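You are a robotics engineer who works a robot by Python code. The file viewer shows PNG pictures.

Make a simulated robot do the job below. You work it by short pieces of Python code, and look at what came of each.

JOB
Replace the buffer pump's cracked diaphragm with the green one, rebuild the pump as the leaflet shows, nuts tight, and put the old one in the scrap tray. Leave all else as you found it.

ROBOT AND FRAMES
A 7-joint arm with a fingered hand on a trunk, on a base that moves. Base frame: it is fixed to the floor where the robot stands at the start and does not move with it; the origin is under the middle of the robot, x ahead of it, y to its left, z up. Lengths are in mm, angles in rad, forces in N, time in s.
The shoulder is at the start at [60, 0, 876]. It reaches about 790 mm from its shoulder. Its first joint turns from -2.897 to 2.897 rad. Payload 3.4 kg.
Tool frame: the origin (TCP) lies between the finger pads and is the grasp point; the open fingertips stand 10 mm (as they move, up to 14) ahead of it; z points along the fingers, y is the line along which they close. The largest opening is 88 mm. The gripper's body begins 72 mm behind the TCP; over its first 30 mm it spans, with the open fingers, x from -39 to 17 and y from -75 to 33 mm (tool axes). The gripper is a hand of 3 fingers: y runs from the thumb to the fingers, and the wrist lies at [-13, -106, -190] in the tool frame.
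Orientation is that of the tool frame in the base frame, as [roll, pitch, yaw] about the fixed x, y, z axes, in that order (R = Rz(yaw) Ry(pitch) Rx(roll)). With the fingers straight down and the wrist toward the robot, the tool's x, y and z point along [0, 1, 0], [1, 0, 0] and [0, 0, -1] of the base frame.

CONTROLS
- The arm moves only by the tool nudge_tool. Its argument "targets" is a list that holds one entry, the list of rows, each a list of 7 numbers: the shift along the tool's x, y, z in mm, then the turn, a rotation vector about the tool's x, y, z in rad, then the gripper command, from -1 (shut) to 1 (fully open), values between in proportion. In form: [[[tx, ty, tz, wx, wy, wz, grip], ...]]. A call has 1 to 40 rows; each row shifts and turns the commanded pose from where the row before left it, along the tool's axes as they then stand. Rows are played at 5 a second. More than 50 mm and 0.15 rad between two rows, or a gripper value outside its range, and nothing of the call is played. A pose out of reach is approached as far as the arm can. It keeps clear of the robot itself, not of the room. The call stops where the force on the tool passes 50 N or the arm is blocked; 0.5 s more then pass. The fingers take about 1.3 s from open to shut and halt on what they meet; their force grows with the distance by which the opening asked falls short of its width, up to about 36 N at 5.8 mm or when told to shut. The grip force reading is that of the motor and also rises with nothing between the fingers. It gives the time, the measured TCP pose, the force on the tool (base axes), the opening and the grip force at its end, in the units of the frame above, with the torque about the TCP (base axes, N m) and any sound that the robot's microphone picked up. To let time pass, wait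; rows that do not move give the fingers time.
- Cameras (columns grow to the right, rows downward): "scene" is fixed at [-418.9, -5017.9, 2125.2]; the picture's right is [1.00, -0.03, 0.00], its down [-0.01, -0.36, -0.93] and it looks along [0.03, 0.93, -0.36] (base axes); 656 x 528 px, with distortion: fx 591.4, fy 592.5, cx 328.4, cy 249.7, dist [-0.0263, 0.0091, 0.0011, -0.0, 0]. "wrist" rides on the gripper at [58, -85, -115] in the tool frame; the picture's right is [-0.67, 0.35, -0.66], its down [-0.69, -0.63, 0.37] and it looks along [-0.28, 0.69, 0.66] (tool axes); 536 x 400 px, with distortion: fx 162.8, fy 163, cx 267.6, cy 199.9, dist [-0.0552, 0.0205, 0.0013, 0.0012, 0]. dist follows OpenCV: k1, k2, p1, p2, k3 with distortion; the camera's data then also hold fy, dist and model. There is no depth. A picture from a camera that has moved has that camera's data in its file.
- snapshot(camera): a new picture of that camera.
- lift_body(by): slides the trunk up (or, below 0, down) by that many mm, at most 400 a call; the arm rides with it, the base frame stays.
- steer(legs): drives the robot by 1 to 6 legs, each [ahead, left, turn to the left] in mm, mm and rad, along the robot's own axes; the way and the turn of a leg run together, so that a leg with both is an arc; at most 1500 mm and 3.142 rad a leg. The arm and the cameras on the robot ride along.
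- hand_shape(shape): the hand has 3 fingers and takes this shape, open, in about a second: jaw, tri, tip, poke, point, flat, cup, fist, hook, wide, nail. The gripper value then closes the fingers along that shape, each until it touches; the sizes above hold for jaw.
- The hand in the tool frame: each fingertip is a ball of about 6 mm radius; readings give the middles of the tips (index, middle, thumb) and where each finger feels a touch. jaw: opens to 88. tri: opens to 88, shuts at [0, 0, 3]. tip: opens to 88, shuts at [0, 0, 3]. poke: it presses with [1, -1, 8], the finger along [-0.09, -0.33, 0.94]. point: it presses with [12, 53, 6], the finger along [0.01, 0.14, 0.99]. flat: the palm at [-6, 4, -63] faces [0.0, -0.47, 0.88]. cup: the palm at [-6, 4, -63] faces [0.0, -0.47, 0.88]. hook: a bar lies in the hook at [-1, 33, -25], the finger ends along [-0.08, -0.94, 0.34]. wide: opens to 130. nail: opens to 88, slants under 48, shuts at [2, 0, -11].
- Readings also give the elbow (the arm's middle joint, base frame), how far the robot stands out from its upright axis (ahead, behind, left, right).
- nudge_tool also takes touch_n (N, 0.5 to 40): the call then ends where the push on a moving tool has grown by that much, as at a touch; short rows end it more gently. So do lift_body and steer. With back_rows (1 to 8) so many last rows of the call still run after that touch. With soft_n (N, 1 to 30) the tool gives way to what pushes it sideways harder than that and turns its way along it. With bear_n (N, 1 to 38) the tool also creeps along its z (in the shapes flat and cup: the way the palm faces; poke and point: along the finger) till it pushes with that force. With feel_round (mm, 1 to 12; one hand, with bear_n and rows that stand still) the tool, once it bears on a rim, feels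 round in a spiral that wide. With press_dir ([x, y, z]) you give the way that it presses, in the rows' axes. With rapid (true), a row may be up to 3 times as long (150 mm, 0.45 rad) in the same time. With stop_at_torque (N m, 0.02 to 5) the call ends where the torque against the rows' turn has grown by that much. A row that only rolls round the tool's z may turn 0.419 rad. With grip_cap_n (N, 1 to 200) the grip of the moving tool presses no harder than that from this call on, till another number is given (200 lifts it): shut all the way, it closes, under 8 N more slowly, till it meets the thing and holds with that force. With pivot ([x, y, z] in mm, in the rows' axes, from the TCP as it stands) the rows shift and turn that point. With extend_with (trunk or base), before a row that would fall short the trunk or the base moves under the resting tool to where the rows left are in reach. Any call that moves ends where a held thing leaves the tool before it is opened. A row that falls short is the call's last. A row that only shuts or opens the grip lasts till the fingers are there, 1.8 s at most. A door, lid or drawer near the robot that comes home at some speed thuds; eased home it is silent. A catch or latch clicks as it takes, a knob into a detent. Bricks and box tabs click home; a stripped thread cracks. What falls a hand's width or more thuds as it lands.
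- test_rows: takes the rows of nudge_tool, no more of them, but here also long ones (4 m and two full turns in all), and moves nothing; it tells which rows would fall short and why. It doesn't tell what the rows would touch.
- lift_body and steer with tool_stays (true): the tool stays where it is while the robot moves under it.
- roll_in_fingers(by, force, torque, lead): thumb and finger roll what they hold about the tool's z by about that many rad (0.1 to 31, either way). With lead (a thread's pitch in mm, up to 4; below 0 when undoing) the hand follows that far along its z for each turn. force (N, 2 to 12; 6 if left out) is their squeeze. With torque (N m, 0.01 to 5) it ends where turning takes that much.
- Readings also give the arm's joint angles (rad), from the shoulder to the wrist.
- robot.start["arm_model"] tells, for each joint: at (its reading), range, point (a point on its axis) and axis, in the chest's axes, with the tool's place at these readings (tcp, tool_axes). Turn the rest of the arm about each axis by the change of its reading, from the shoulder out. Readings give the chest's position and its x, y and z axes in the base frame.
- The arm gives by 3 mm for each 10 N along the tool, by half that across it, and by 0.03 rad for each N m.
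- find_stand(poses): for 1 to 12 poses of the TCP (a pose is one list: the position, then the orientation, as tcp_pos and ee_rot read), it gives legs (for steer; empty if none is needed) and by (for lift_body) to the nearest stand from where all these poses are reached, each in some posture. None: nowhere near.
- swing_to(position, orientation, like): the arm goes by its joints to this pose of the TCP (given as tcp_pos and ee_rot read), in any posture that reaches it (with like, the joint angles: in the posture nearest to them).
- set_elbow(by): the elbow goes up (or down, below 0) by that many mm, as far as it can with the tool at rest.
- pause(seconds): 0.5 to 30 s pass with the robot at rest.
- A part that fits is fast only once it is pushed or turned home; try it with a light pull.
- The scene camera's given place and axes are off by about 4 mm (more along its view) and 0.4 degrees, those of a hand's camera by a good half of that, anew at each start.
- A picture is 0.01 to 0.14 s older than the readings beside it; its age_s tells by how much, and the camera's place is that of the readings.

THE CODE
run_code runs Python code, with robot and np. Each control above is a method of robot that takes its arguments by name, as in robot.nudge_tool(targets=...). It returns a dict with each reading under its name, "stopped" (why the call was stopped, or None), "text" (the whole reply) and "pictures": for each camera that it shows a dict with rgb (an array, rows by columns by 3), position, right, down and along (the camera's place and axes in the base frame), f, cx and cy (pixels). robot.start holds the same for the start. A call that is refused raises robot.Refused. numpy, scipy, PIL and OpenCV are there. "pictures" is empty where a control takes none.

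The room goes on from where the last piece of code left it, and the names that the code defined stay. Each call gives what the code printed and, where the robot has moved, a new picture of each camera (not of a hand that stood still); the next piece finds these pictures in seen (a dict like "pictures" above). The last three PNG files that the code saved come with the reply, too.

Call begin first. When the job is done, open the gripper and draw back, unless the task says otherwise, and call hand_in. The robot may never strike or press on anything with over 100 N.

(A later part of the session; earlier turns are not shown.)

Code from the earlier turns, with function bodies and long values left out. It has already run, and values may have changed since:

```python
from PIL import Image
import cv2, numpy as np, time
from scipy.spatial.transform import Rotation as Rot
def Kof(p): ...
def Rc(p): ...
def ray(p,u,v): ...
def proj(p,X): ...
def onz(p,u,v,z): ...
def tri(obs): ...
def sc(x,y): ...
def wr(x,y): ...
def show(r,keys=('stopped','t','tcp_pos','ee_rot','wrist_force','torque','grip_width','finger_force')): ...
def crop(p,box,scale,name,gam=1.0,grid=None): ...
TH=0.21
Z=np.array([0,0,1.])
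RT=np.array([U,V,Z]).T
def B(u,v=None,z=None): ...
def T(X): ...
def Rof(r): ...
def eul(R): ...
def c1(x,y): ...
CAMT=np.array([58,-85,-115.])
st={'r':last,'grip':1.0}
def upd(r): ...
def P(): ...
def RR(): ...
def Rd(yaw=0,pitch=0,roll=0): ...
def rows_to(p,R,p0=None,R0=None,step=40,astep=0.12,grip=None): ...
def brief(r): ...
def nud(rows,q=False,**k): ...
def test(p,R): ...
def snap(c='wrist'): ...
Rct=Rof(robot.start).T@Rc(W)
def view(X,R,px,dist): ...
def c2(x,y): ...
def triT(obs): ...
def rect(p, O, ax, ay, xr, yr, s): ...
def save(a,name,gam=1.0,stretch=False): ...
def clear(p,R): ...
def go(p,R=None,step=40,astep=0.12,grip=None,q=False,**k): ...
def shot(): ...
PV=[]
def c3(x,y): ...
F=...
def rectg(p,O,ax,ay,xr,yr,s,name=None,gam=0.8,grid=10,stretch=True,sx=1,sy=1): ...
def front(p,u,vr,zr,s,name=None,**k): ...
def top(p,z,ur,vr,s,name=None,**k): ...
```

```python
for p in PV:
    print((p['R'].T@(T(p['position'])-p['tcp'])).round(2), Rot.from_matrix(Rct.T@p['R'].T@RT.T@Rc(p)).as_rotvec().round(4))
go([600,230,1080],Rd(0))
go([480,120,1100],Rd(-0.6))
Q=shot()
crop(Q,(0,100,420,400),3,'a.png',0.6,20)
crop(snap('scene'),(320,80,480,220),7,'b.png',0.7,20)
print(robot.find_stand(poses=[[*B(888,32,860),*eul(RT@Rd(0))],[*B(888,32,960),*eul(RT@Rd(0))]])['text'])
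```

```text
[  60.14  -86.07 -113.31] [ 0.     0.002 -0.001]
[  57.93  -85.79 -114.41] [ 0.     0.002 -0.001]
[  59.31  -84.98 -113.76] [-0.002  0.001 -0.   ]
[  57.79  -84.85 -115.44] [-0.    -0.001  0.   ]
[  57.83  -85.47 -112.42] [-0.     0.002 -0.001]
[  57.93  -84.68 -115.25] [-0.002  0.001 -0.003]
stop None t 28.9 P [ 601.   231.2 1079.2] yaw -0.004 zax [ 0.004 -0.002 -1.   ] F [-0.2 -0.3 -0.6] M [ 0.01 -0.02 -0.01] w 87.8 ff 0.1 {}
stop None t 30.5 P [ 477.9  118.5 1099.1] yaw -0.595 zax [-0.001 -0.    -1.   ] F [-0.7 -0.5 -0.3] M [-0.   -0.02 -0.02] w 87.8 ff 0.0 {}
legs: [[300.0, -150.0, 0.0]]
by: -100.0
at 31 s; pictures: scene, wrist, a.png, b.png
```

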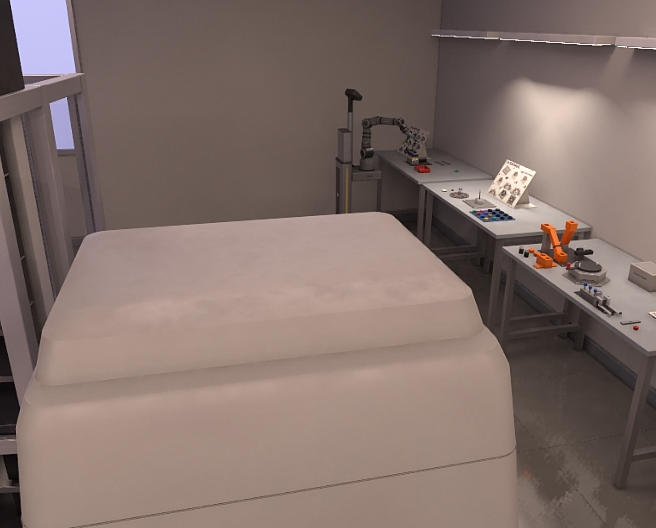

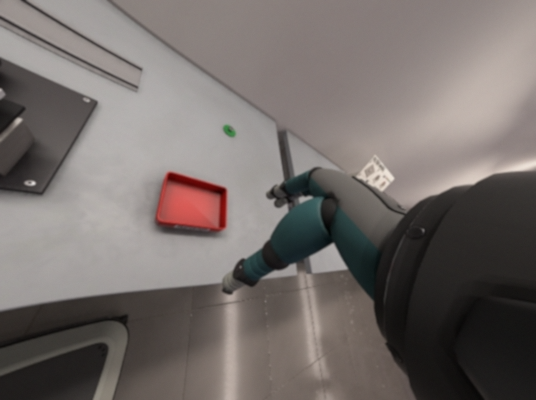

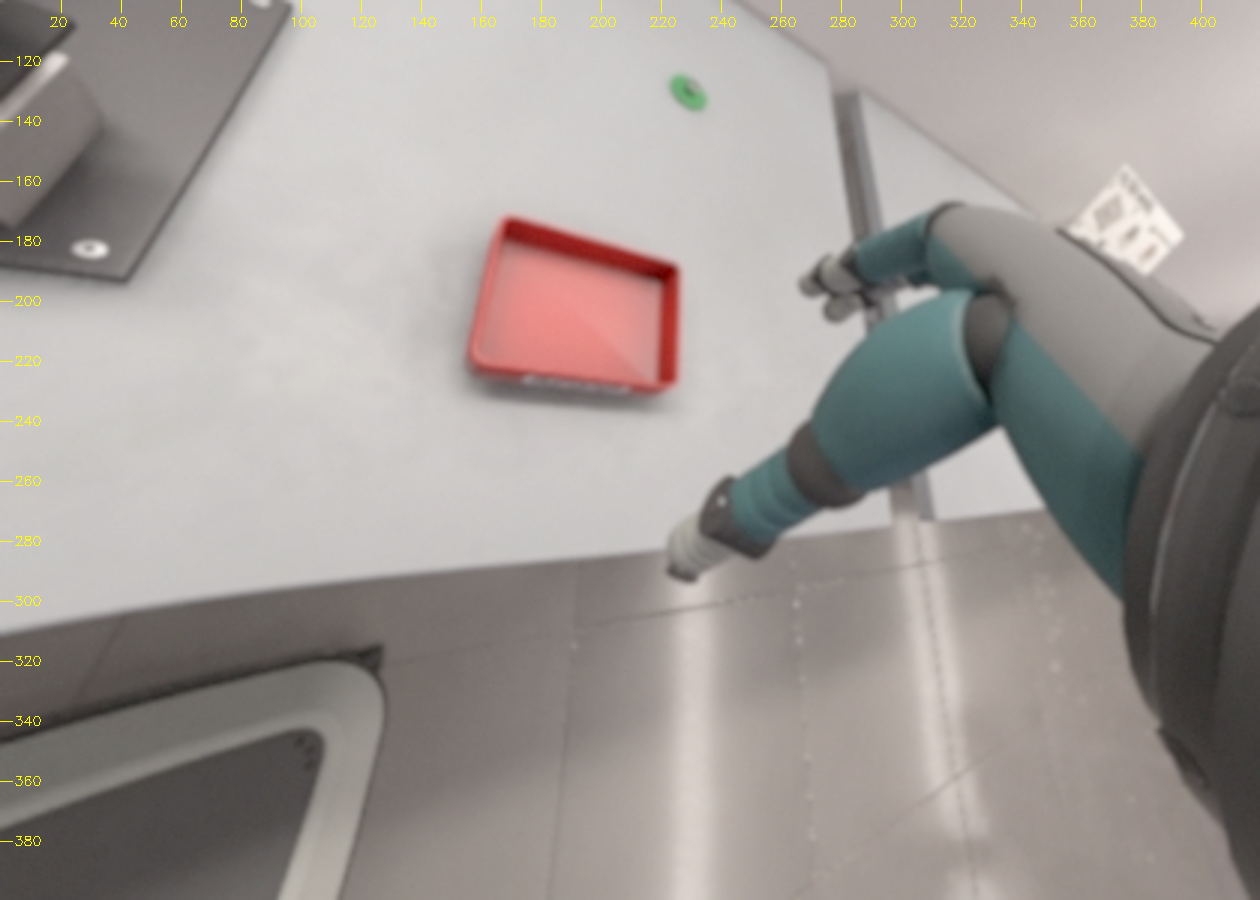

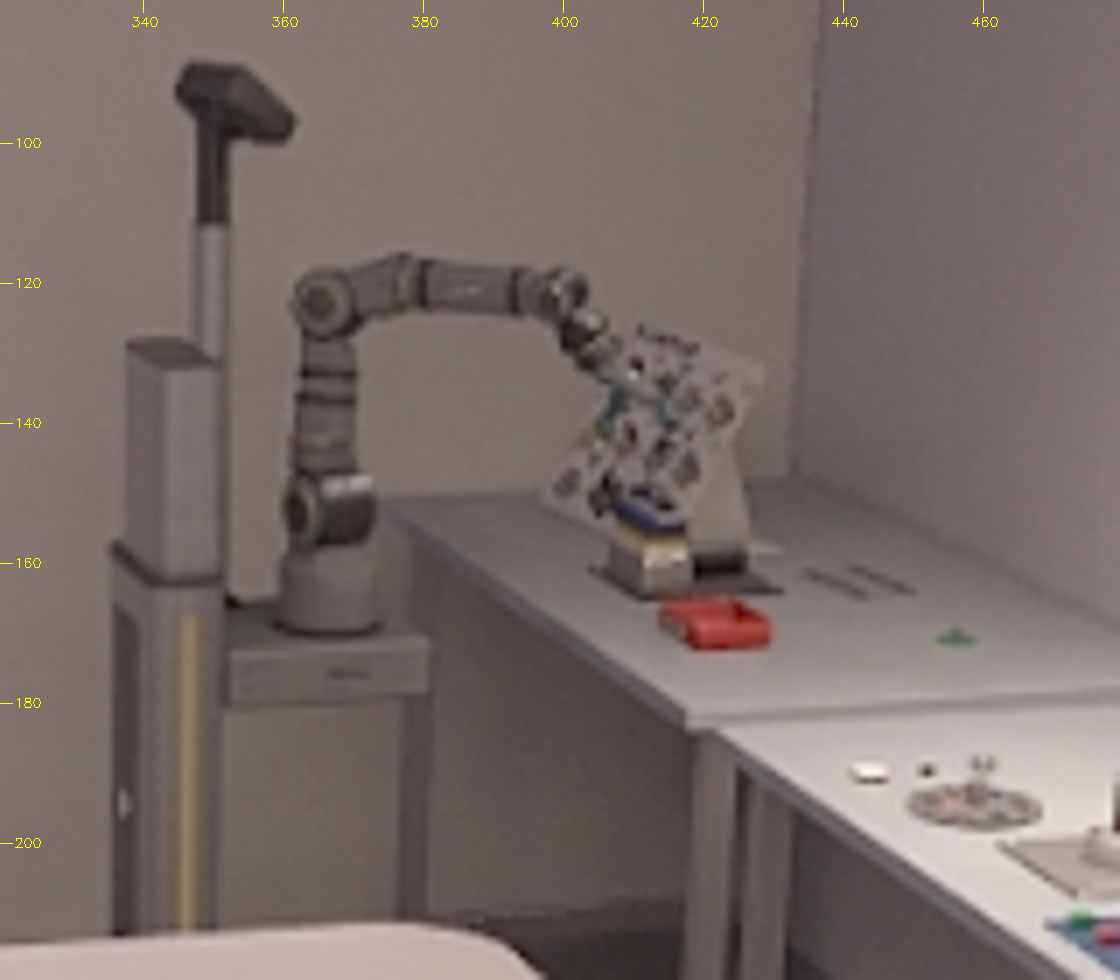

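```python
CV=list(PV[:4])
for pp,R in (([600,300,1040],Rd(0)),([620,310,1050],Rd(0.5)),([650,330,1050],Rd(1.0)),([660,380,1060],Rd(1.4)),([640,340,1080],Rd(0.6,0.3)),([620,360,1060],Rd(0,-0.25)),([560,350,1050],Rd(-0.6)),([550,400,1050],Rd(-1.1)),([560,370,1060],Rd(-0.5,0,0.3)),([620,340,1060],Rd(0,0,-0.3))):
    go(pp,R); robot.pause(seconds=0.5); CV.append(shot())
ims=[cv2.resize(p['rgb'],(402,300)) for p in CV[2:]]
save(np.vstack([np.hstack(ims[i:i+3]) for i in range(0,12,3)]),'a.png',0.8)
```

```text
stop None t 32.5 P [ 599.9  304.  1040. ] yaw -0.003 zax [ 0.001 -0.002 -1.   ] F [-0.1  0.5 -0.8] M [-0.03 -0.   -0.02] w 87.8 ff 0.0 {}
OFF by 4.035725687299637 t: 32.5
tcp_pos: [523.3, 422.4, 1040.0]
ee_rot: [3.141, 0.002, 1.778]
wrist_force: [-0.2, 0.5, -0.8]
torque: [-0.03, -0.01, -0.02]
grip_width: 87.8
finger_force: 0.0
shape: jaw
fingertips: [[5.6, 48.6, 1.7], [-9.3, 50.4, 2.9], [0.0, -51.5, 1.1]]
joint angles: [1.016, 0.073, 0.937, 1.716, -0.005, 0.7
stop None t 34.5 P [ 621.   308.9 1049.3] yaw 0.499 zax [-0.001 -0.    -1.   ] F [ 0.3 -0.4 -0.2] M [-0.04 -0.01 -0.02] w 87.8 ff 0.0 {}
stop None t 36.5 P [ 650.6  327.  1049.9] yaw 1.003 zax [-0.004  0.003 -1.   ] F [-0.1  0.8 -0.1] M [ 0.01 -0.   -0.02] w 87.8 ff 0.0 {}
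stop None t 38.5 P [ 660.6  378.2 1059.8] yaw 1.369 zax [ 0.001  0.004 -1.   ] F [-0.2  1.  -0.6] M [-0.02  0.   -0.01] w 87.8 ff 0.1 {}
stop None t 41.0 P [ 638.1  341.  1082. ] yaw 0.600 zax [ 0.243  0.165 -0.956] F [ 0.5 -0.5 -0.1] M [0.02 0.02 0.  ] w 87.8 ff 0.2 {}
stop None t 43.5 P [ 619.1  358.5 1059. ] yaw 0.001 zax [-0.249 -0.003 -0.969] F [0.2 0.1 0.1] M [-0.02  0.01  0.  ] w 87.8 ff 0.0 {}
stop None t 45.7 P [ 562.   347.8 1048.8] yaw -0.598 zax [ 0.003  0.004 -1.   ] F [ 0.2 -0.1  0. ] M [-0.02 -0.01 -0.02] w 87.8 ff 0.0 {}
stop None t 47.8 P [ 548.4  403.8 1050. ] yaw -1.098 zax [ 0.001 -0.006 -1.   ] F [-0.5 -0.4 -0.4] M [0.02 0.01 0.03] w 87.8 ff 0.0 {}
OFF by 4.15212960441238 t: 47.8
tcp_pos: [452.2, 509.3, 1050.0]
ee_rot: [3.136, 0.002, 0.683]
wrist_force: [-0.4, -0.5, -0.4]
torque: [0.02, 0.01, 0.03]
grip_width: 87.8
finger_force: 0.0
shape: jaw
fingertips: [[5.6, 48.6, 1.7], [-9.3, 50.4, 2.9], [0.0, -51.5, 1.1]]
joint angles: [0.339, 0.211, 0.88, 1.569, -0.813, 1.515,
stop None t 50.2 P [ 560.6  368.  1061.2] yaw -0.503 zax [ 0.14   0.259 -0.956] F [ 0.4 -1.1 -0.3] M [ 0.03  0.01 -0.02] w 87.8 ff 0.0 {}
stop None t 52.6 P [ 620.5  340.1 1060.1] yaw -0.001 zax [-0.001 -0.292 -0.957] F [ 0.6  0.8 -0.3] M [ 0.03 -0.02 -0.02] w 87.8 ff 0.1 {}
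at 53 s; pictures: scene, wrist, a.png
```

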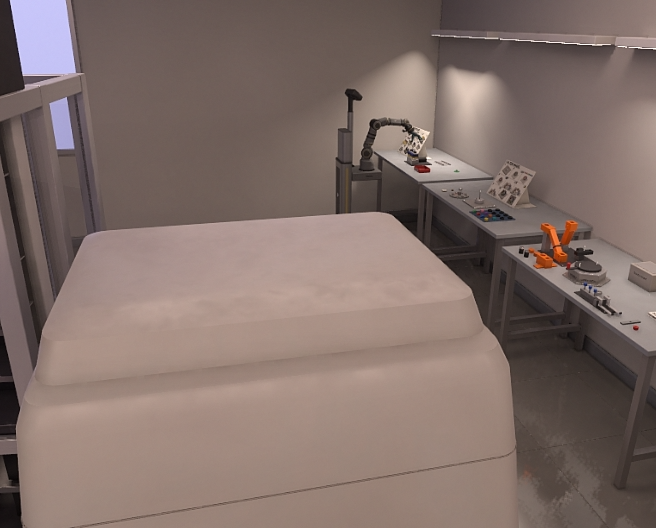

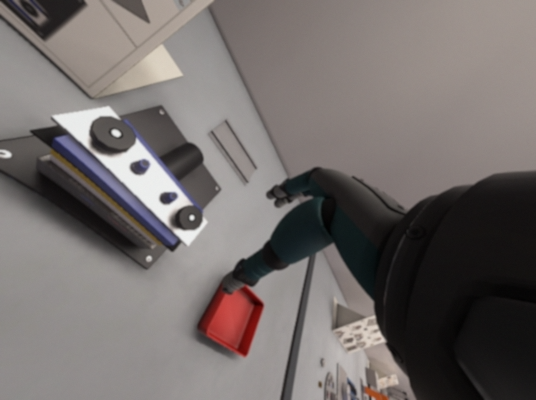

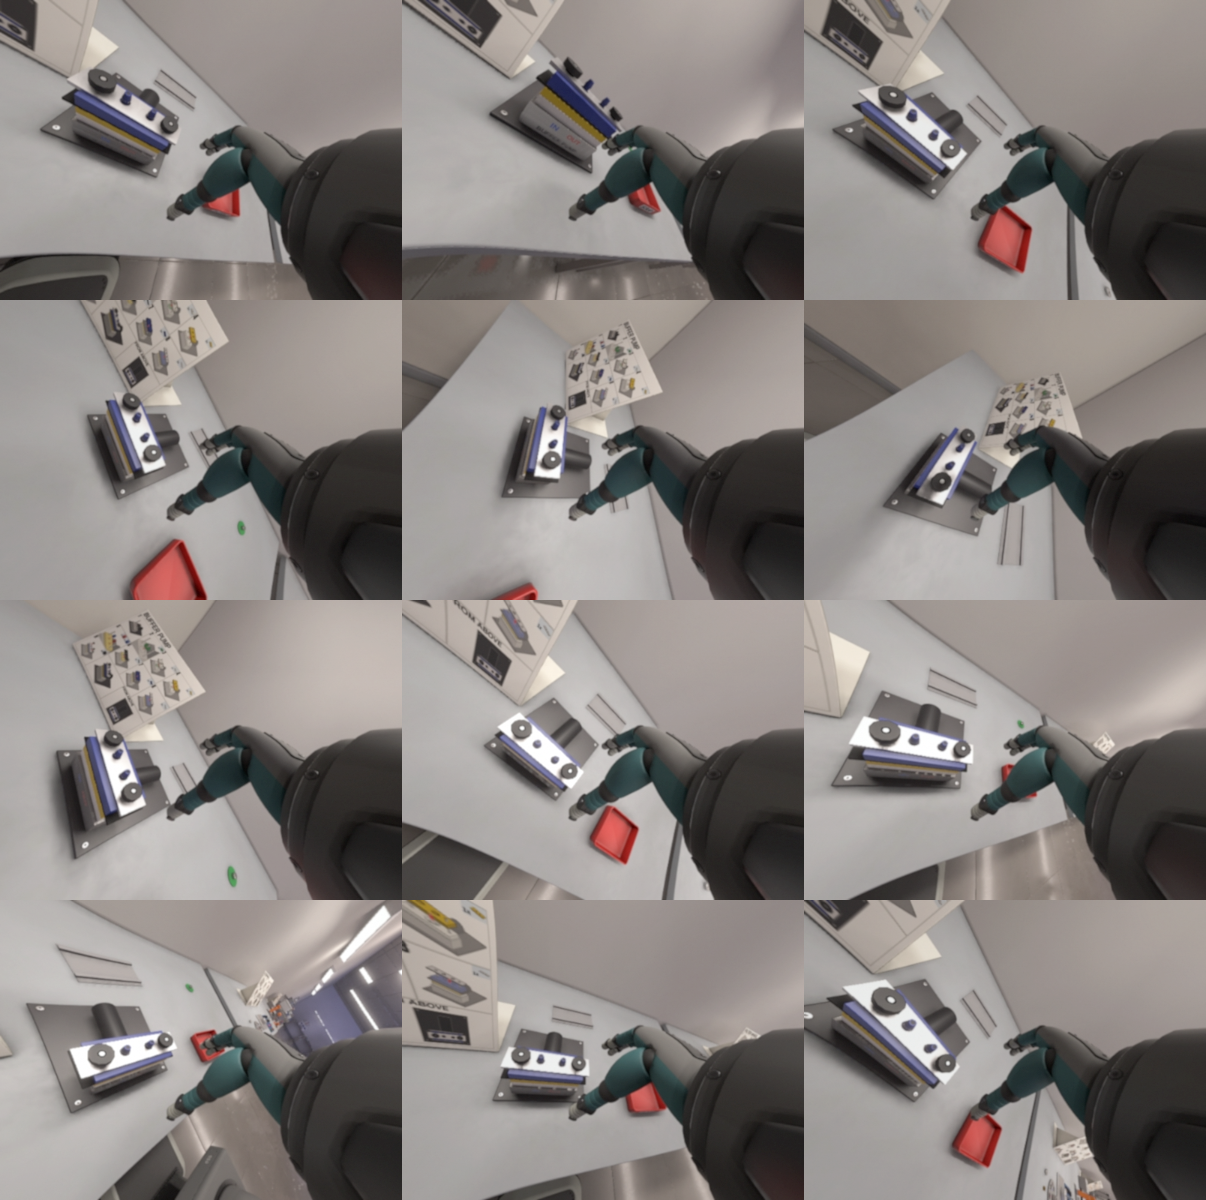

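```python
FX={'studL':[621.8,472,974.3],'studR':[621,367.7,974.5],'scrNL':[583.7,507.9,859.5],'scrNR':[583,332.7,859.5],'scrFL':[769,507.5,859],'scrFR':[768,332,859]}
def patch(p,X,h=12,s=4): return rect(p,np.array(X,float),np.array([0,-1.,0]),np.array([-1.,0,0]),(-h,h),(-h,h),s)
def blob(p,X,h=12,s=4):
    a=patch(p,X,h,s).astype(float).mean(2)
    best=None
    yy,xx=np.mgrid[:a.shape[0],:a.shape[1]]
    k=cv2.GaussianBlur(a,(0,0),2*s)-cv2.GaussianBlur(a,(0,0),4*s)
    k[np.hypot(xx-h*s,yy-h*s)>6*s]=-99
    y,x=np.unravel_index(k.argmax(),k.shape)
    for it in range(5):
        rr=np.hypot(xx-x,yy-y); bg=np.median(a[(rr>5.5*s)&(rr<7.5*s)]); pk=np.percentile(a[rr<3*s],80)
        w=np.clip((a-bg)/(pk-bg+1e-6)-0.35,0,0.3)*(rr<6*s)
        if w.sum()==0: return None,0,a
        x=(w*xx).sum()/w.sum();y=(w*yy).sum()/w.sum()
    return np.array(X)+np.array([-(y/s-h),-(x/s-h),0]),pk-bg,(x,y)
OBS={};rowsim=[]
for k,X in FX.items():
    row=[]
    for i,p in enumerate(CV):
        Y,c,xy=blob(p,X); a=patch(p,X).copy()
        if Y is not None and c>35:
            OBS[(i,k)]=proj(p,B(Y))[0]; cv2.drawMarker(a,(int(xy[0]),int(xy[1])),(255,0,0),0,8)
        cv2.putText(a,str(i),(2,12),0,0.4,(255,255,0));row.append(a)
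    rowsim.append(np.hstack(row))
save(np.vstack(rowsim),'a.png')
```

```text
at 53 s; pictures: a.png
```

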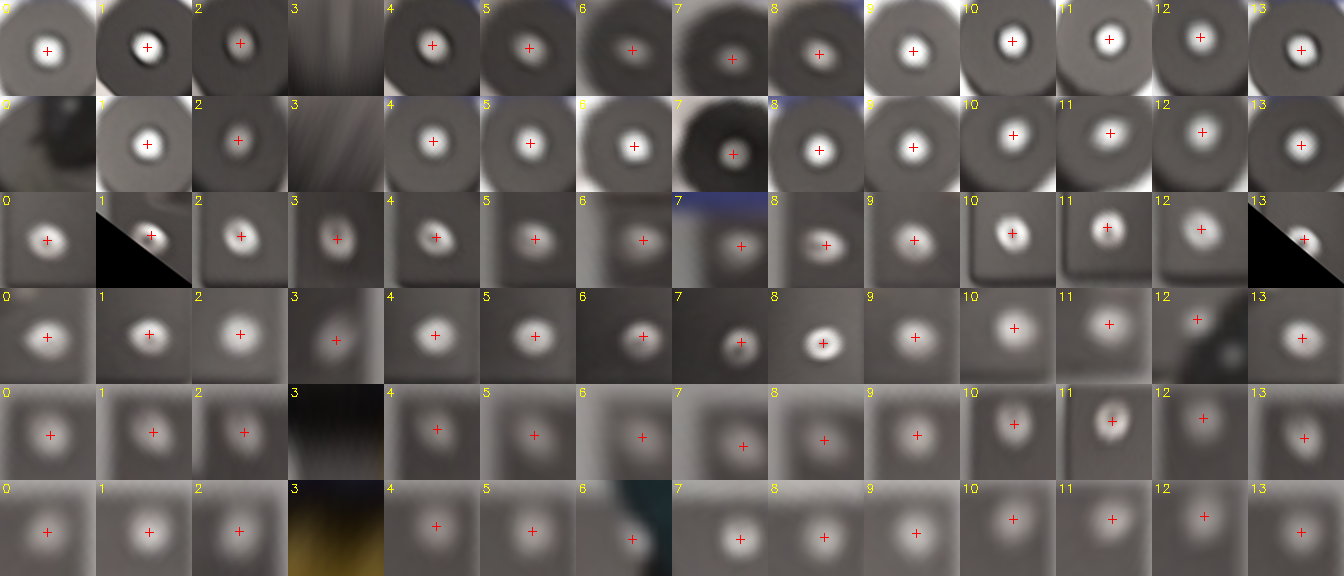

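```python
from scipy.optimize import least_squares
for k in [(1,'scrNL'),(13,'scrNL'),(12,'scrNR'),(6,'scrFR'),(7,'scrNL'),(3,'scrNR'),(7,'scrNR')]: OBS.pop(k,None)
names=list(FX)
def camT(p,src):
    if src=='cam': 
        R=RT.T@Rc(p); U_,_,Vt=np.linalg.svd(R); return T(p['position']),U_@Vt
    return p['tcp']+p['R']@CAMT,p['R']@RctO
U_,_,Vt=np.linalg.svd(Rct);RctO=U_@Vt
def pj(p,c,R,X):
    q=(np.atleast_2d(X)-c)@R; x=q[:,0]/q[:,2];y=q[:,1]/q[:,2];k1,k2,p1,p2,k3=p['dist'];r2=x*x+y*y;f=1+k1*r2+k2*r2*r2
    return np.c_[(x*f+2*p1*x*y+p2*(r2+2*x*x))*p['f']+p['cx'],(y*f+p1*(r2+2*y*y)+2*p2*x*y)*p['fy']+p['cy']]
def BA(src,sp=0.7,sr=0.002):
    n=len(CV)
    def res(x):
        dt=x[:3];dR=Rot.from_rotvec(x[3:6]).as_matrix();Xs=x[6:24].reshape(6,3);e=x[24:].reshape(n,6);o=[]
        cs=[]
        for i,p in enumerate(CV):
            c,R=camT(p,src); cs.append((c+R@dt+e[i,:3],Rot.from_rotvec(e[i,3:]).as_matrix()@R@dR))
        for (i,k),uv in OBS.items(): o.append((pj(CV[i],*cs[i],Xs[names.index(k)])[0]-uv)/0.2)
        return np.r_[np.concatenate(o),(e[:,:3]/sp).ravel(),(e[:,3:]/sr).ravel(),dt/3,x[3:6]/0.006]
    x0=np.r_[np.zeros(6),np.array([FX[k] for k in names]).ravel(),np.zeros(6*n)]
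    s=least_squares(res,x0,x_scale='jac');x=s.x;cov=np.linalg.inv(s.jac.T@s.jac)
    print(src,'cost',s.cost,'px rms',np.std(s.fun[:2*len(OBS)])*0.2,'dt(tool)',RctO@x[:3],'dR',x[3:6].round(4),'sd',np.sqrt(np.diag(cov))[:9].round(4))
    print(dict(zip(names,x[6:24].reshape(6,3).round(1).tolist())));e=x[24:].reshape(n,6);print(e.std(0).round(4))
    return x
xc=BA('cam');xt=BA('tcp')
print(xc[24:].reshape(-1,6).round(4))
print(np.mean([p['R'].T@(T(p['position'])-p['tcp']) for p in CV],0))
```

```text
cam cost 20.356557252251115 px rms 0.07649539664678369 dt(tool) [-2.094  0.776 -1.087] dR [-0.     0.002 -0.001] sd [0.953 0.634 1.143 0.002 0.002 0.002 0.45  0.486 1.232]
{'studL': [622.3, 468.6, 976.6], 'studR': [621.7, 364.9, 976.7], 'scrNL': [585.6, 504.9, 858.6], 'scrNR': [584.5, 328.7, 859.3], 'scrFL': [770.0, 503.3, 860.2], 'scrFR': [768.8, 328.1, 860.4]}
[0.443 0.362 0.329 0.001 0.001 0.001]
tcp cost 24.04179943754506 px rms 0.08185696790517588 dt(tool) [-1.595 -0.138 -0.664] dR [-0.004  0.004  0.   ] sd [0.954 0.636 1.146 0.002 0.002 0.002 0.45  0.487 1.234]
{'studL': [622.2, 468.7, 976.1], 'studR': [621.2, 364.6, 976.1], 'scrNL': [585.4, 505.3, 857.7], 'scrNR': [583.6, 328.4, 858.3], 'scrFL': [770.4, 503.0, 859.1], 'scrFR': [768.4, 327.3, 859.4]}
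[0.371 0.549 0.246 0.001 0.001 0.001]
[[ 0.525 -0.637  0.12  -0.001 -0.    -0.   ]
 [-0.137  0.368  0.486 -0.    -0.     0.002]
 [-0.346 -0.433  0.5   -0.001 -0.001  0.001]
 [-0.15  -0.29  -0.245 -0.     0.001 -0.   ]
 [-0.186 -0.002  0.092 -0.     0.001  0.001]
 [-0.858 -0.264  0.287 -0.001  0.001 -0.001]
 [-0.725  0.55  -0.322  0.001  0.002 -0.   ]
 [ 0.612  0.174 -0.341  0.001 -0.001  0.   ]
 [ 0.615 -0.21   0.246 -0.001 -0.     0.001]
 [ 0.294 -0.101  0.254 -0.    -0.    -0.   ]
 [ 0.205  0.618 -0.608  0.001 -0.    -0.001]
 [ 0.226 -0.254  0.047  0.001 -0.001  0.001]
 [-0.229  0.18  -0.173  0.001  0.001 -0.   ]
 [ 0.154  0.301 -0.343  0.    -0.001 -0.001]]
[  58.277  -85.306 -114.494]
at 53 s; pictures: none, as the robot has not moved
```

```python
def camT(p,src='avg'):
    R=RT.T@Rc(p); U_,_,Vt=np.linalg.svd(R); R1=U_@Vt; c1_=T(p['position'])
    if src=='cam' or 'tcp' not in p: return c1_,R1
    c2_,R2=p['tcp']+p['R']@CAMT,p['R']@RctO
    return (c1_+c2_)/2,Rot.from_matrix([R1,R2]).mean().as_matrix()
RctO=Rot.from_matrix([p['R'].T@camT(p,'cam')[1] for p in CV]).mean().as_matrix()
def BA2(sp=0.55,sr=0.0015):
    n=len(CV); base=[camT(p) for p in CV]
    def res(x):
        dt=x[:3];dR=Rot.from_rotvec(x[3:6]).as_matrix();Xs=x[6:24].reshape(6,3);e=x[24:].reshape(n,6);o=[]
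        cs=[(c+R@dt+e[i,:3],Rot.from_rotvec(e[i,3:]).as_matrix()@R@dR) for i,(c,R) in enumerate(base)]
        for (i,k),uv in OBS.items(): o.append((pj(CV[i],*cs[i],Xs[names.index(k)])[0]-uv)/0.12)
        return np.r_[np.concatenate(o),(e[:,:3]/sp).ravel(),(e[:,3:]/sr).ravel(),dt/2.5,x[3:6]/0.004,(Xs[2:,2]-Xs[2:,2].mean())/0.2,(Xs[0,2]-Xs[1,2])/0.1]
    x0=np.r_[np.zeros(6),np.array([FX[k] for k in names]).ravel(),np.zeros(6*n)]
    s=least_squares(res,x0,x_scale='jac');x=s.x;cov=np.linalg.inv(s.jac.T@s.jac)
    print('cost',s.cost,'px rms',np.std(s.fun[:2*len(OBS)])*0.12,'dt(tool)',RctO@x[:3],'dR',x[3:6].round(4),'sd',np.sqrt(np.diag(cov))[:9].round(4))
    print(dict(zip(names,x[6:24].reshape(6,3).round(1).tolist())));e=x[24:].reshape(n,6);print(e.std(0).round(4))
    return x
xa=BA2()
DT=xa[:3];DR=Rot.from_rotvec(xa[3:6]).as_matrix();FX=dict(zip(names,xa[6:24].reshape(6,3)))
CT=CAMT+RctO@DT; CR=RctO@DR
def setcam(p,c,R):
    q=dict(p);q['position']=B(c);Rb=RT@R;q['right'],q['down'],q['along']=Rb[:,0],Rb[:,1],Rb[:,2]
    q['R']=R@CR.T;q['tcp']=c-q['R']@CT;q['fixed']=True;return q
def fix(p):
    if p.get('fixed'): return p
    c,R=camT(p); return setcam(p,c+R@DT,R@DR)
_shot=shot
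def shot():
    p=dict(snap()); p['tcp']=P().copy(); p['R']=RR().copy(); p['tips']=np.array(st['r']['fingertips']); return fix(p)
def overlay(p,box,s,name=None,pts=(),lines=(),gam=0.7,tips=True):
    a=cv2.resize(p['rgb'][box[1]:box[3],box[0]:box[2]],None,fx=s,fy=s,interpolation=cv2.INTER_CUBIC)
    a=((a/255.)**gam*255).astype(np.uint8).copy()
    def px(X): return ((proj(p,np.atleast_2d(X)@RT.T)-box[:2]+.5)*s-.5)
    if tips:
        for t in p['tips']:
            X=p['tcp']+p['R']@t; d=X-T(p['position']); e1=np.cross(d,Z);e1/=np.linalg.norm(e1);e2=np.cross(d,e1);e2/=np.linalg.norm(e2)
            an=np.linspace(0,2*np.pi,24)[:,None]; cv2.polylines(a,[px(X+6*np.cos(an)*e1+6*np.sin(an)*e2).round().astype(np.int32)],True,(255,128,0),1,cv2.LINE_AA)
    for X in pts: cv2.drawMarker(a,tuple(px(X)[0].round().astype(int).tolist()),(255,0,0),0,10)
    for L in lines: 
        L=np.array(L,float);L=np.vstack([np.linspace(L[i],L[i+1],8) for i in range(len(L)-1)])
        cv2.polylines(a,[px(L).round().astype(np.int32)],False,(0,255,0),1,cv2.LINE_AA)
    for x in range((box[0]//20+1)*20,box[2],20):
        X=int((x-box[0]+.5)*s); cv2.line(a,(X,0),(X,8),(255,255,0),1); cv2.putText(a,str(x),(X-12,22),0,0.4,(255,255,0),1)
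    for y in range((box[1]//20+1)*20,box[3],20):
        Y=int((y-box[1]+.5)*s); cv2.line(a,(0,Y),(8,Y),(255,255,0),1); cv2.putText(a,str(y),(10,Y+4),0,0.4,(255,255,0),1)
    if name: Image.fromarray(a).save(name)
    return a
print(CT)
overlay(fix(CV[2]),(200,160,340,310),7,'a.png')
front(fix(CV[3]),593,(320,520),(840,1000),6,'b.png')
top(fix(CV[9]),962,(560,680),(320,520),6,'c.png')
```

```text
cost 44.61428259697665 px rms 0.07473962726263439 dt(tool) [-1.778  0.553 -0.931] dR [-0.003  0.002  0.   ] sd [0.723 0.462 0.87  0.002 0.001 0.002 0.333 0.359 0.929]
{'studL': [622.2, 468.7, 976.2], 'studR': [621.4, 364.8, 976.2], 'scrNL': [585.3, 505.2, 858.1], 'scrNR': [583.9, 328.6, 858.3], 'scrFL': [770.7, 503.5, 858.4], 'scrFR': [769.3, 327.5, 858.4]}
[0.365 0.404 0.293 0.001 0.001 0.001]
[  56.222  -84.447 -115.931]
at 53 s; pictures: a.png, b.png, c.png
```

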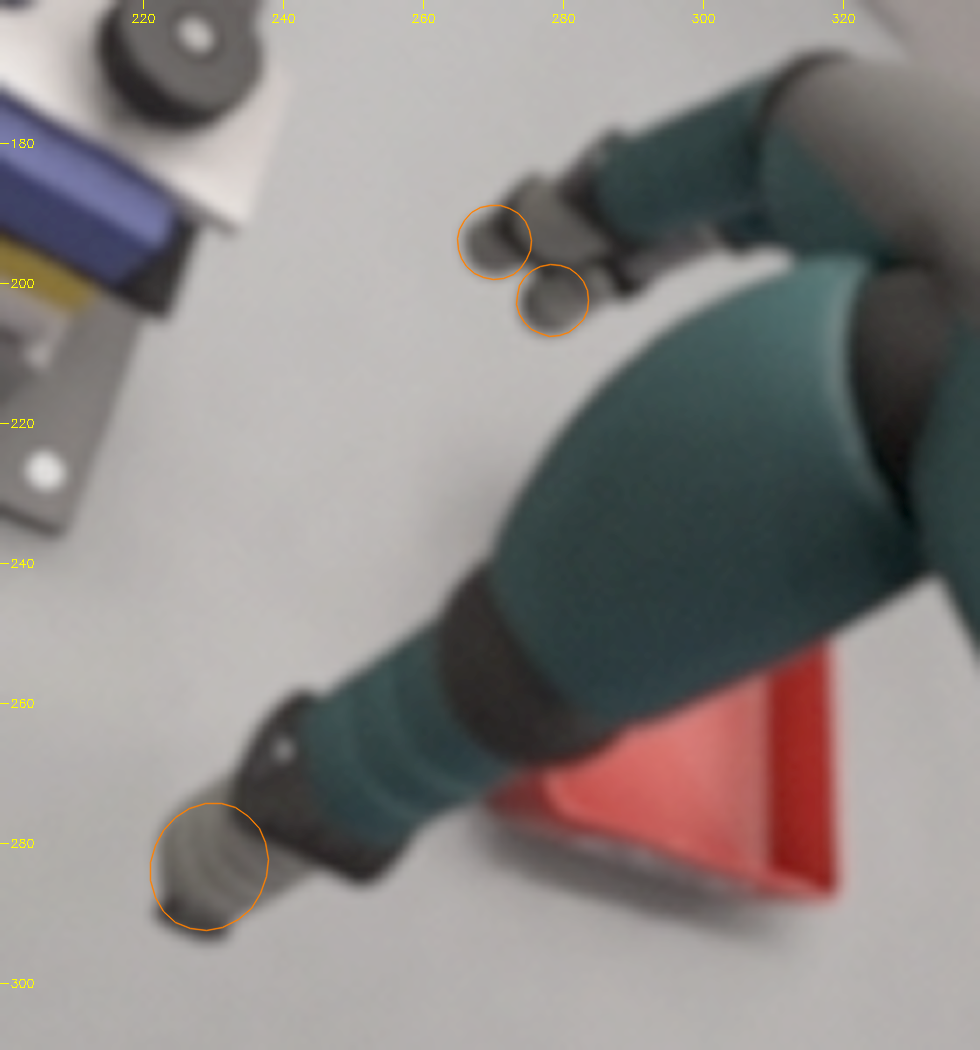

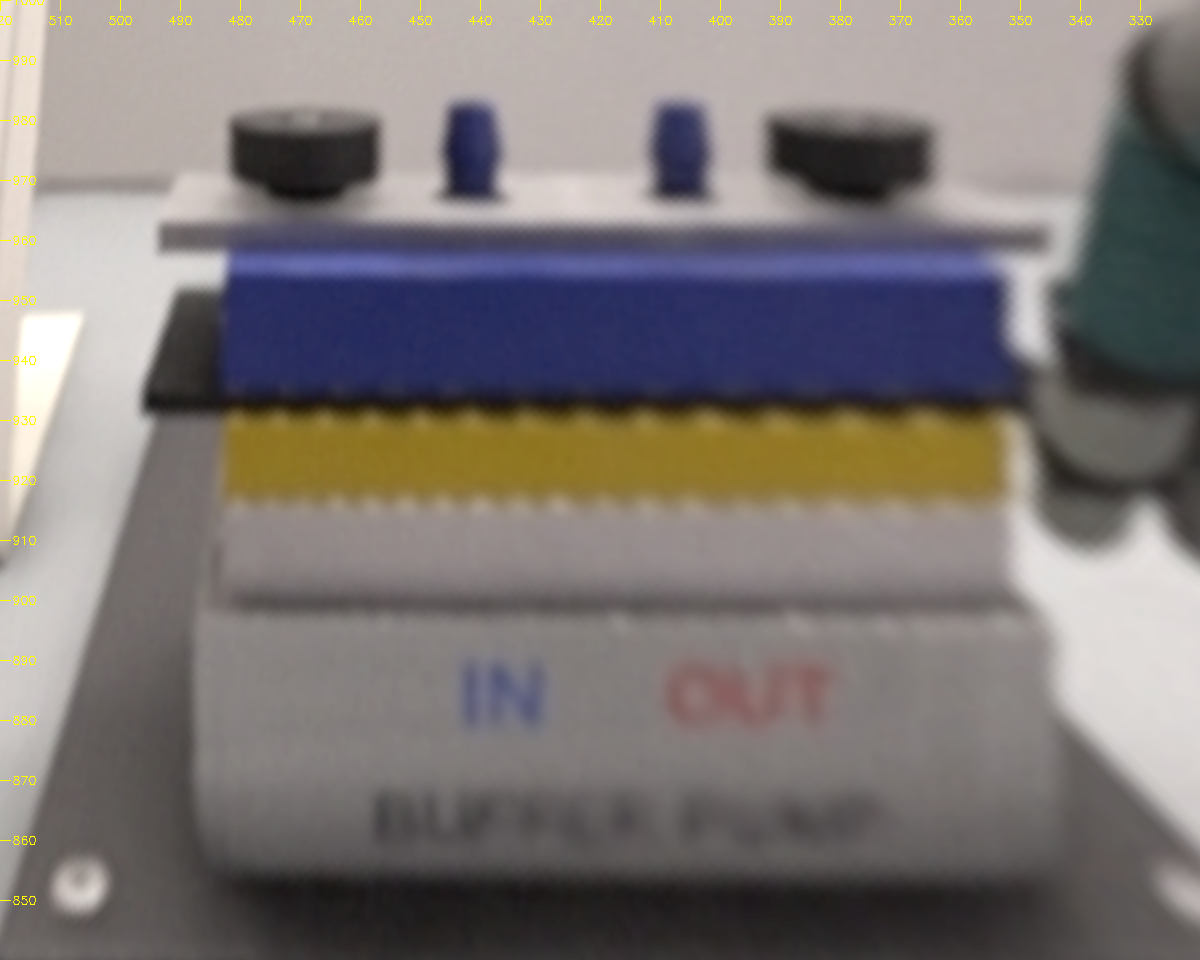

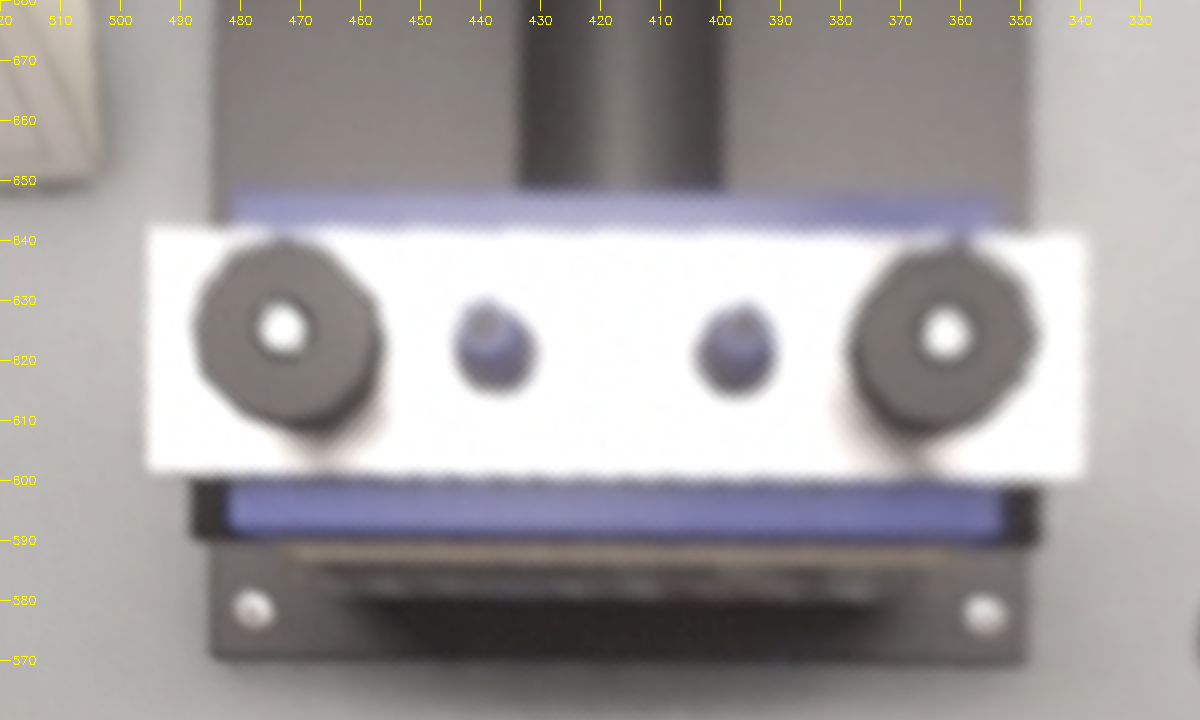

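```python
def basepose():
    b=st['r']['robot x, y, heading']; return T([b[0],b[1],0])[:2],b[2]-TH
go([600,300,1060],Rd(0))
r=upd(robot.steer(legs=[[60,-160,0],[70,0,0]]));brief(r);print(basepose())
go([780,20,980],Rd(-0.2)); G1=shot()
print(T(onz(G1,268,200,856)))
top(G1,856,(820,950),(-40,100),7,'a.png')
```

```text
stop None t 54.3 P [ 599.8  300.7 1060.1] yaw 0.003 zax [ 0.008  0.    -1.   ] F [-0.3  0.3  0.1] M [ 0.02 -0.05 -0.02] w 87.8 ff 0.0 {}
stop None t 56.6 P [ 730.8  138.7 1059.5] yaw 0.001 zax [ 0.002  0.    -1.   ] F [ 0.1  0.8 -0.5] M [ 0.03 -0.01 -0.01] w 87.8 ff 0.0 {}
(array([210.255, 172.868]), 0.0010000000000000009)
stop None t 58.0 P [778.4  21.7 979.4] yaw -0.197 zax [-0.001  0.004 -1.   ] F [ 0.  -0.9  0.1] M [0.   0.01 0.01] w 87.8 ff 0.0 {}
[932.259 -58.343 856.   ]
at 58 s; pictures: scene, wrist, a.png
```

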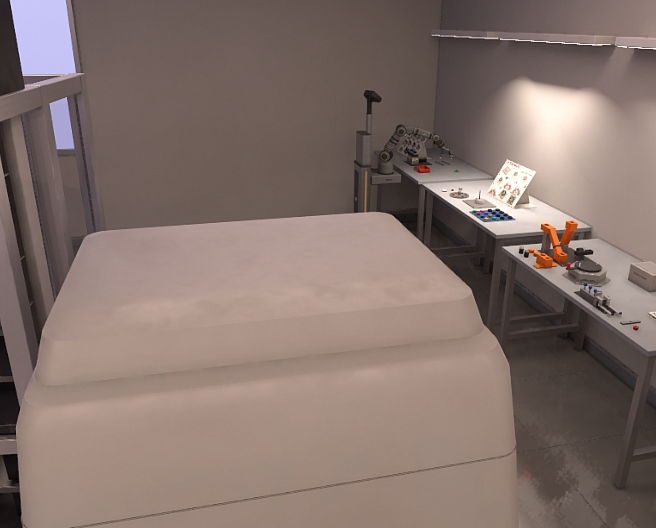

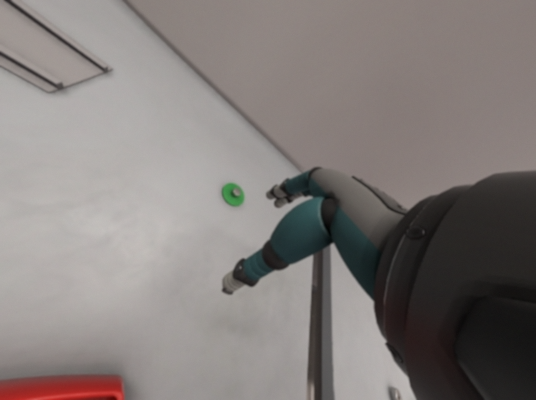

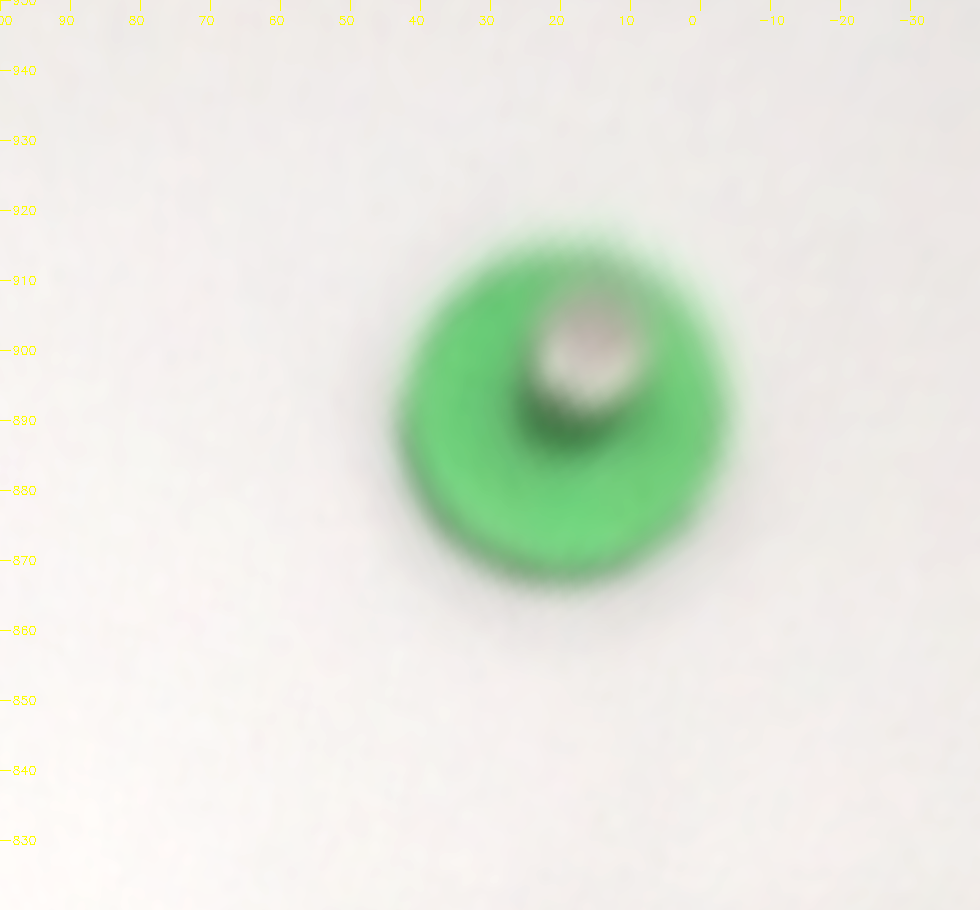

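```python
def grip(g,n=1,q=True,**k):
    r=nud([[0,0,0,0,0,0,float(g)]]*n,q=True,**k)
    if not q: brief(r); print(r['fingertips'],{k:v for k,v in r.items() if 'feel' in k or 'touch' in k})
    return r
def gw(w): return float(np.clip(w/44-1,-1,1))
def shape(s):
    r=upd(robot.hand_shape(shape=s)); st['grip']=1.0; return r
for s_ in ('jaw','tri','tip'):
    shape(s_)
    for w in (70,56,40,28,13):
        r=grip(gw(w),2); print(s_,w,r['grip_width'],r['finger_force'],r['fingertips'])
go([850,-20,910],Rd(-0.2)); G2=shot()
go([865,-30,920],Rd(0.5)); G3=shot()
top(G2,856,(850,930),(-20,60),8,'a.png');top(G3,856,(850,930),(-20,60),8,'b.png')
print(st['r']['text'])
```

```text
jaw 70 69.5 0.1 [[4.3, 41.4, 4.2], [-9.6, 40.5, 3.0], [0.3, -40.7, 2.4]]
jaw 56 55.7 0.1 [[4.8, 34.1, 3.6], [-8.5, 34.5, 2.7], [-0.6, -33.6, 2.7]]
jaw 40 39.2 0.0 [[4.8, 25.7, 3.5], [-7.8, 26.0, 2.8], [0.4, -26.3, 1.8]]
jaw 28 26.4 0.0 [[4.4, 19.1, 4.0], [-8.4, 20.3, 3.0], [0.3, -20.0, 1.9]]
jaw 13 12.0 0.0 [[5.8, 9.9, 3.3], [-9.0, 12.3, 2.4], [-0.3, -9.6, 2.0]]
tri 70 69.9 0.1 [[7.2, 40.5, 3.0], [-7.0, 40.9, 3.1], [0.7, -41.2, 2.6]]
tri 56 56.5 0.1 [[6.7, 32.7, 3.4], [-7.8, 34.1, 3.1], [0.0, -34.7, 2.8]]
tri 40 39.7 0.1 [[7.0, 25.6, 3.5], [-7.6, 26.1, 2.9], [-0.3, -25.8, 1.6]]
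tri 28 26.2 0.1 [[7.6, 20.0, 3.8], [-7.0, 20.0, 3.6], [-0.2, -20.5, 3.5]]
tri 13 10.9 0.2 [[7.1, 12.3, 4.6], [-6.9, 11.7, 2.7], [0.0, -12.3, 2.9]]
tip 70 69.4 0.0 [[0.9, 40.3, 3.6], [-6.7, -3.5, -39.8], [-0.8, -40.3, 3.3]]
tip 56 56.6 0.1 [[0.0, 34.4, 3.8], [-6.7, -3.5, -39.8], [-0.5, -35.3, 2.8]]
tip 40 39.2 0.0 [[0.6, 25.8, 4.7], [-6.8, -3.1, -39.3], [-0.1, -26.5, 1.7]]
tip 28 24.3 0.0 [[-0.2, 17.7, 2.8], [-6.8, -3.1, -39.3], [0.2, -17.7, 1.4]]
tip 13 13.3 0.0 [[-0.7, 12.4, 3.5], [-5.6, -3.7, -40.2], [-0.4, -12.5, 1.8]]
stop None t 81.7 P [851.5 -20.7 912.2] yaw -0.204 zax [ 0.002 -0.002 -1.   ] F [ 0.3 -0.3  0. ] M [ 0.01 -0.    0.  ] w 13.2 ff 0.1 {}
stop None t 83.5 P [864.  -30.3 917.5] yaw 0.435 zax [ 0.002 -0.001 -1.   ] F [-0.   0.4  0. ] M [-0.03 -0.01 -0.02] w 13.2 ff 0.0 {}
t: 83.5
tcp_pos: [851.3, 150.5, 917.5]
ee_rot: [3.14, 0.002, 2.216]
wrist_force: [-0.1, 0.4, 0.0]
torque: [-0.03, -0.02, -0.02]
grip_width: 13.2
finger_force: 0.0
shape: tip
fingertips: [[-0.7, 12.4, 3.5], [-5.6, -3.7, -40.2], [0.1, -14.1, 2.3]]
joint angles: [0.55, 1.274, 0.63, 0.229, -0.11, 1.255, -0.902]
elbow: [476.5, 160.1, 1045.8]
out of reach, approached as far as the arm can: row 6 (row 6: the arm is stretched; short by 3.0 mm and 0.07 rad)
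joints allow a turn about the tool's z of: [0.0, 0.0]
trunk travel left (down, up): [-470.0, 120.0]
robot x, y, heading: [169.5, 212.9, 0.209]
stands out: [692.0, 280.0, 280.0, 314.0]
chest position: [169.6, 212.3, 997.1]
chest axes: [[0.9776, 0.2104, -0.0001], [-0.2104, 0.9776, -0.0001], [0.0001, 0.0001, 1.0]]
at 84 s; pictures: scene, wrist, a.png, b.png
```

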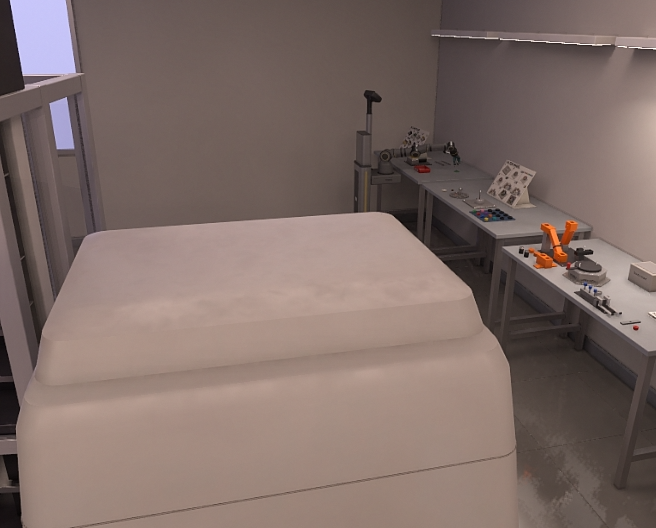

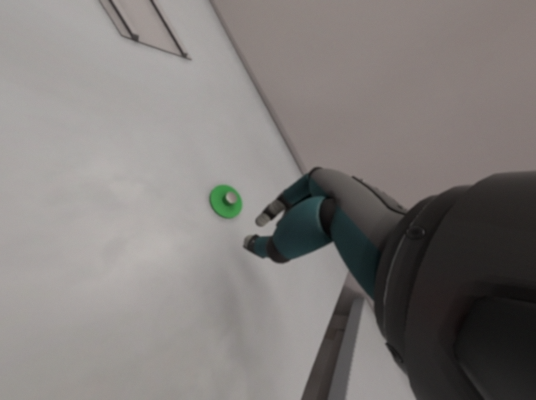

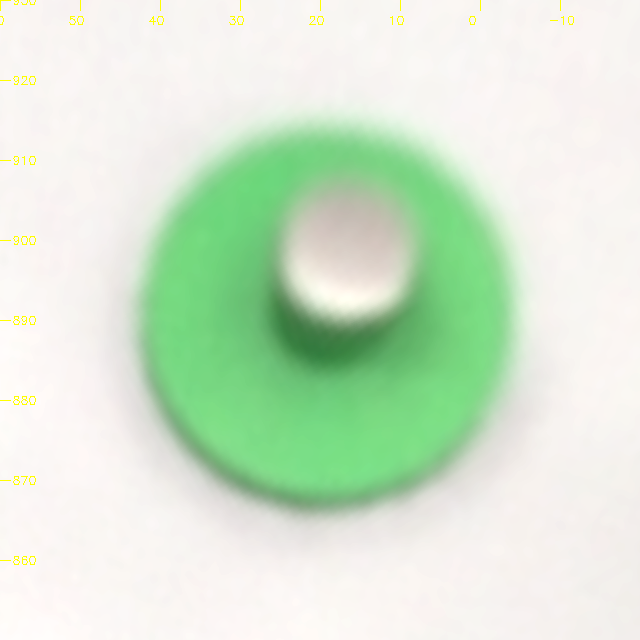

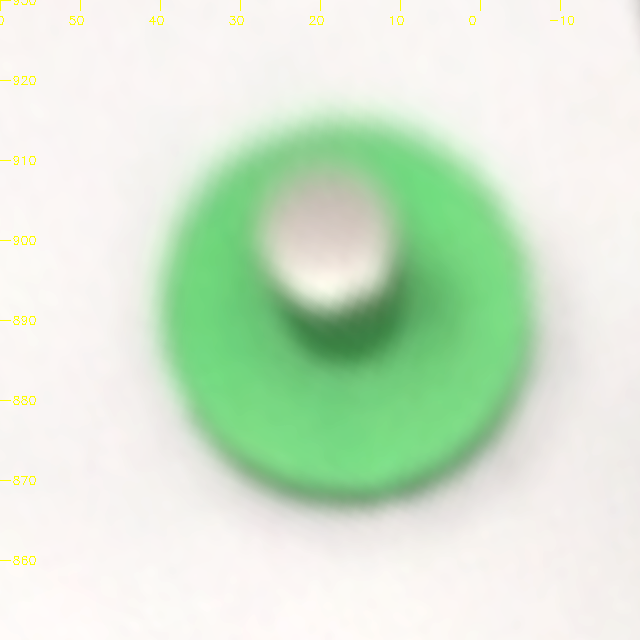

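```python
def triZ(obs):  # (picture,u,v,z of rectifying plane)
    return triT([(p,*proj(p,B(u,v,z))[0]) for p,u,v,z in obs])
print('disc',triZ([(G1,891.3,19.3,856),(G2,891.2,19.3,856),(G3,891.3,16.5,856)]))
print('knob',triZ([(G1,901,15.5,856),(G2,899,16.5,856),(G3,900.5,19,856)]))
go([830,20,910],Rd(-0.2))
shape('tri');grip(gw(30))
go([830,20,880],Rd(-0.2))
r=go([830,20,850],Rd(-0.2),step=2,touch_n=2); print(r['text'])
r=upd(robot.pause(seconds=0.5));brief(r)
```

```text
disc (array([895.657,  17.702, 849.851]), array([0.4, 0.5, 0.2]))
knob (array([894.834,  17.798, 862.986]), array([0.4, 0.6, 0.2]))
stop None t 85.4 P [829.   20.9 910.9] yaw -0.196 zax [-0.003 -0.002 -1.   ] F [-0.6  0.1 -0.3] M [ 0.01  0.03 -0.01] w 13.2 ff 0.0 {}
stop None t 88.7 P [830.9  20.5 882.8] yaw -0.205 zax [-0.002 -0.002 -1.   ] F [ 0.1 -0.  -0.2] M [-0.01  0.    0.02] w 31.5 ff 0.1 {}
stop stopped in row 13: the force on the tool changed by as much as was asked; the commanded pose now lies on the row's line, as far along as the tool got t 91.8 P [829.   20.7 860.6] yaw -0.205 zax [ 0.002  0.007 -1.   ] F [ 0.4 -0.8  3.2] M [-0.02 -0.02  0.  ] w 27.0 ff 0.1 {'touch': [[8.3, 22.5, 10.6], [-11.8, 20.7, 10.2], [3.0, -24.8, 10.6]]}
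STOPPED stopped in row 13: the force on the tool changed by as much as was asked; the commanded pose now lies on the row's line, as far along as the tool got
t: 91.8
tcp_pos: [806.5, 193.1, 860.6]
ee_rot: [3.141, -0.007, 1.576]
wrist_force: [0.6, -0.7, 3.2]
torque: [-0.02, -0.02, 0.0]
grip_width: 27.0
finger_force: 0.1
shape: tri
fingertips: [[7.8, 21.5, 3.7], [-6.7, 20.3, 3.7], [-0.5, -21.4, 3.3]]
touch: [[8.3, 22.5, 10.6], [-11.8, 20.7, 10.2], [3.0, -24.8, 10.6]]
joint angles: [0.506, 0.702, 0.279, 1.419, -0.227, 0.405, 0.04]
elbow: [414.5, 177.0, 1176.7]
joints allow a turn about the tool's z of: [1.571, -1.047]
trunk travel left (down, up): [-471.0, 119.0]
robot x, y, heading: [169.5, 212.9, 0.209]
stands out: [670.0, 280.0, 280.0, 276.0]
chest position: [168.9, 211.1, 997.5]
chest axes: [[0.9776, 0.2105, 0.0003], [-0.2105, 0.9776, -0.0003], [-0.0004, 0.0002, 1.0]]
stopped in row 13: the force on the tool changed by as much as was asked; the commanded pose now lies on the row's line, as far along as the tool got
stop None t 92.4 P [829.2  20.8 860.4] yaw -0.205 zax [ 0.     0.004 -1.   ] F [-0.1  0.8  2.2] M [-0.06 -0.02 -0.02] w 30.1 ff 0.2 {'touch': [None, [-10.9, 20.2, 10.3], None]}
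at 92 s; pictures: scene, wrist
```

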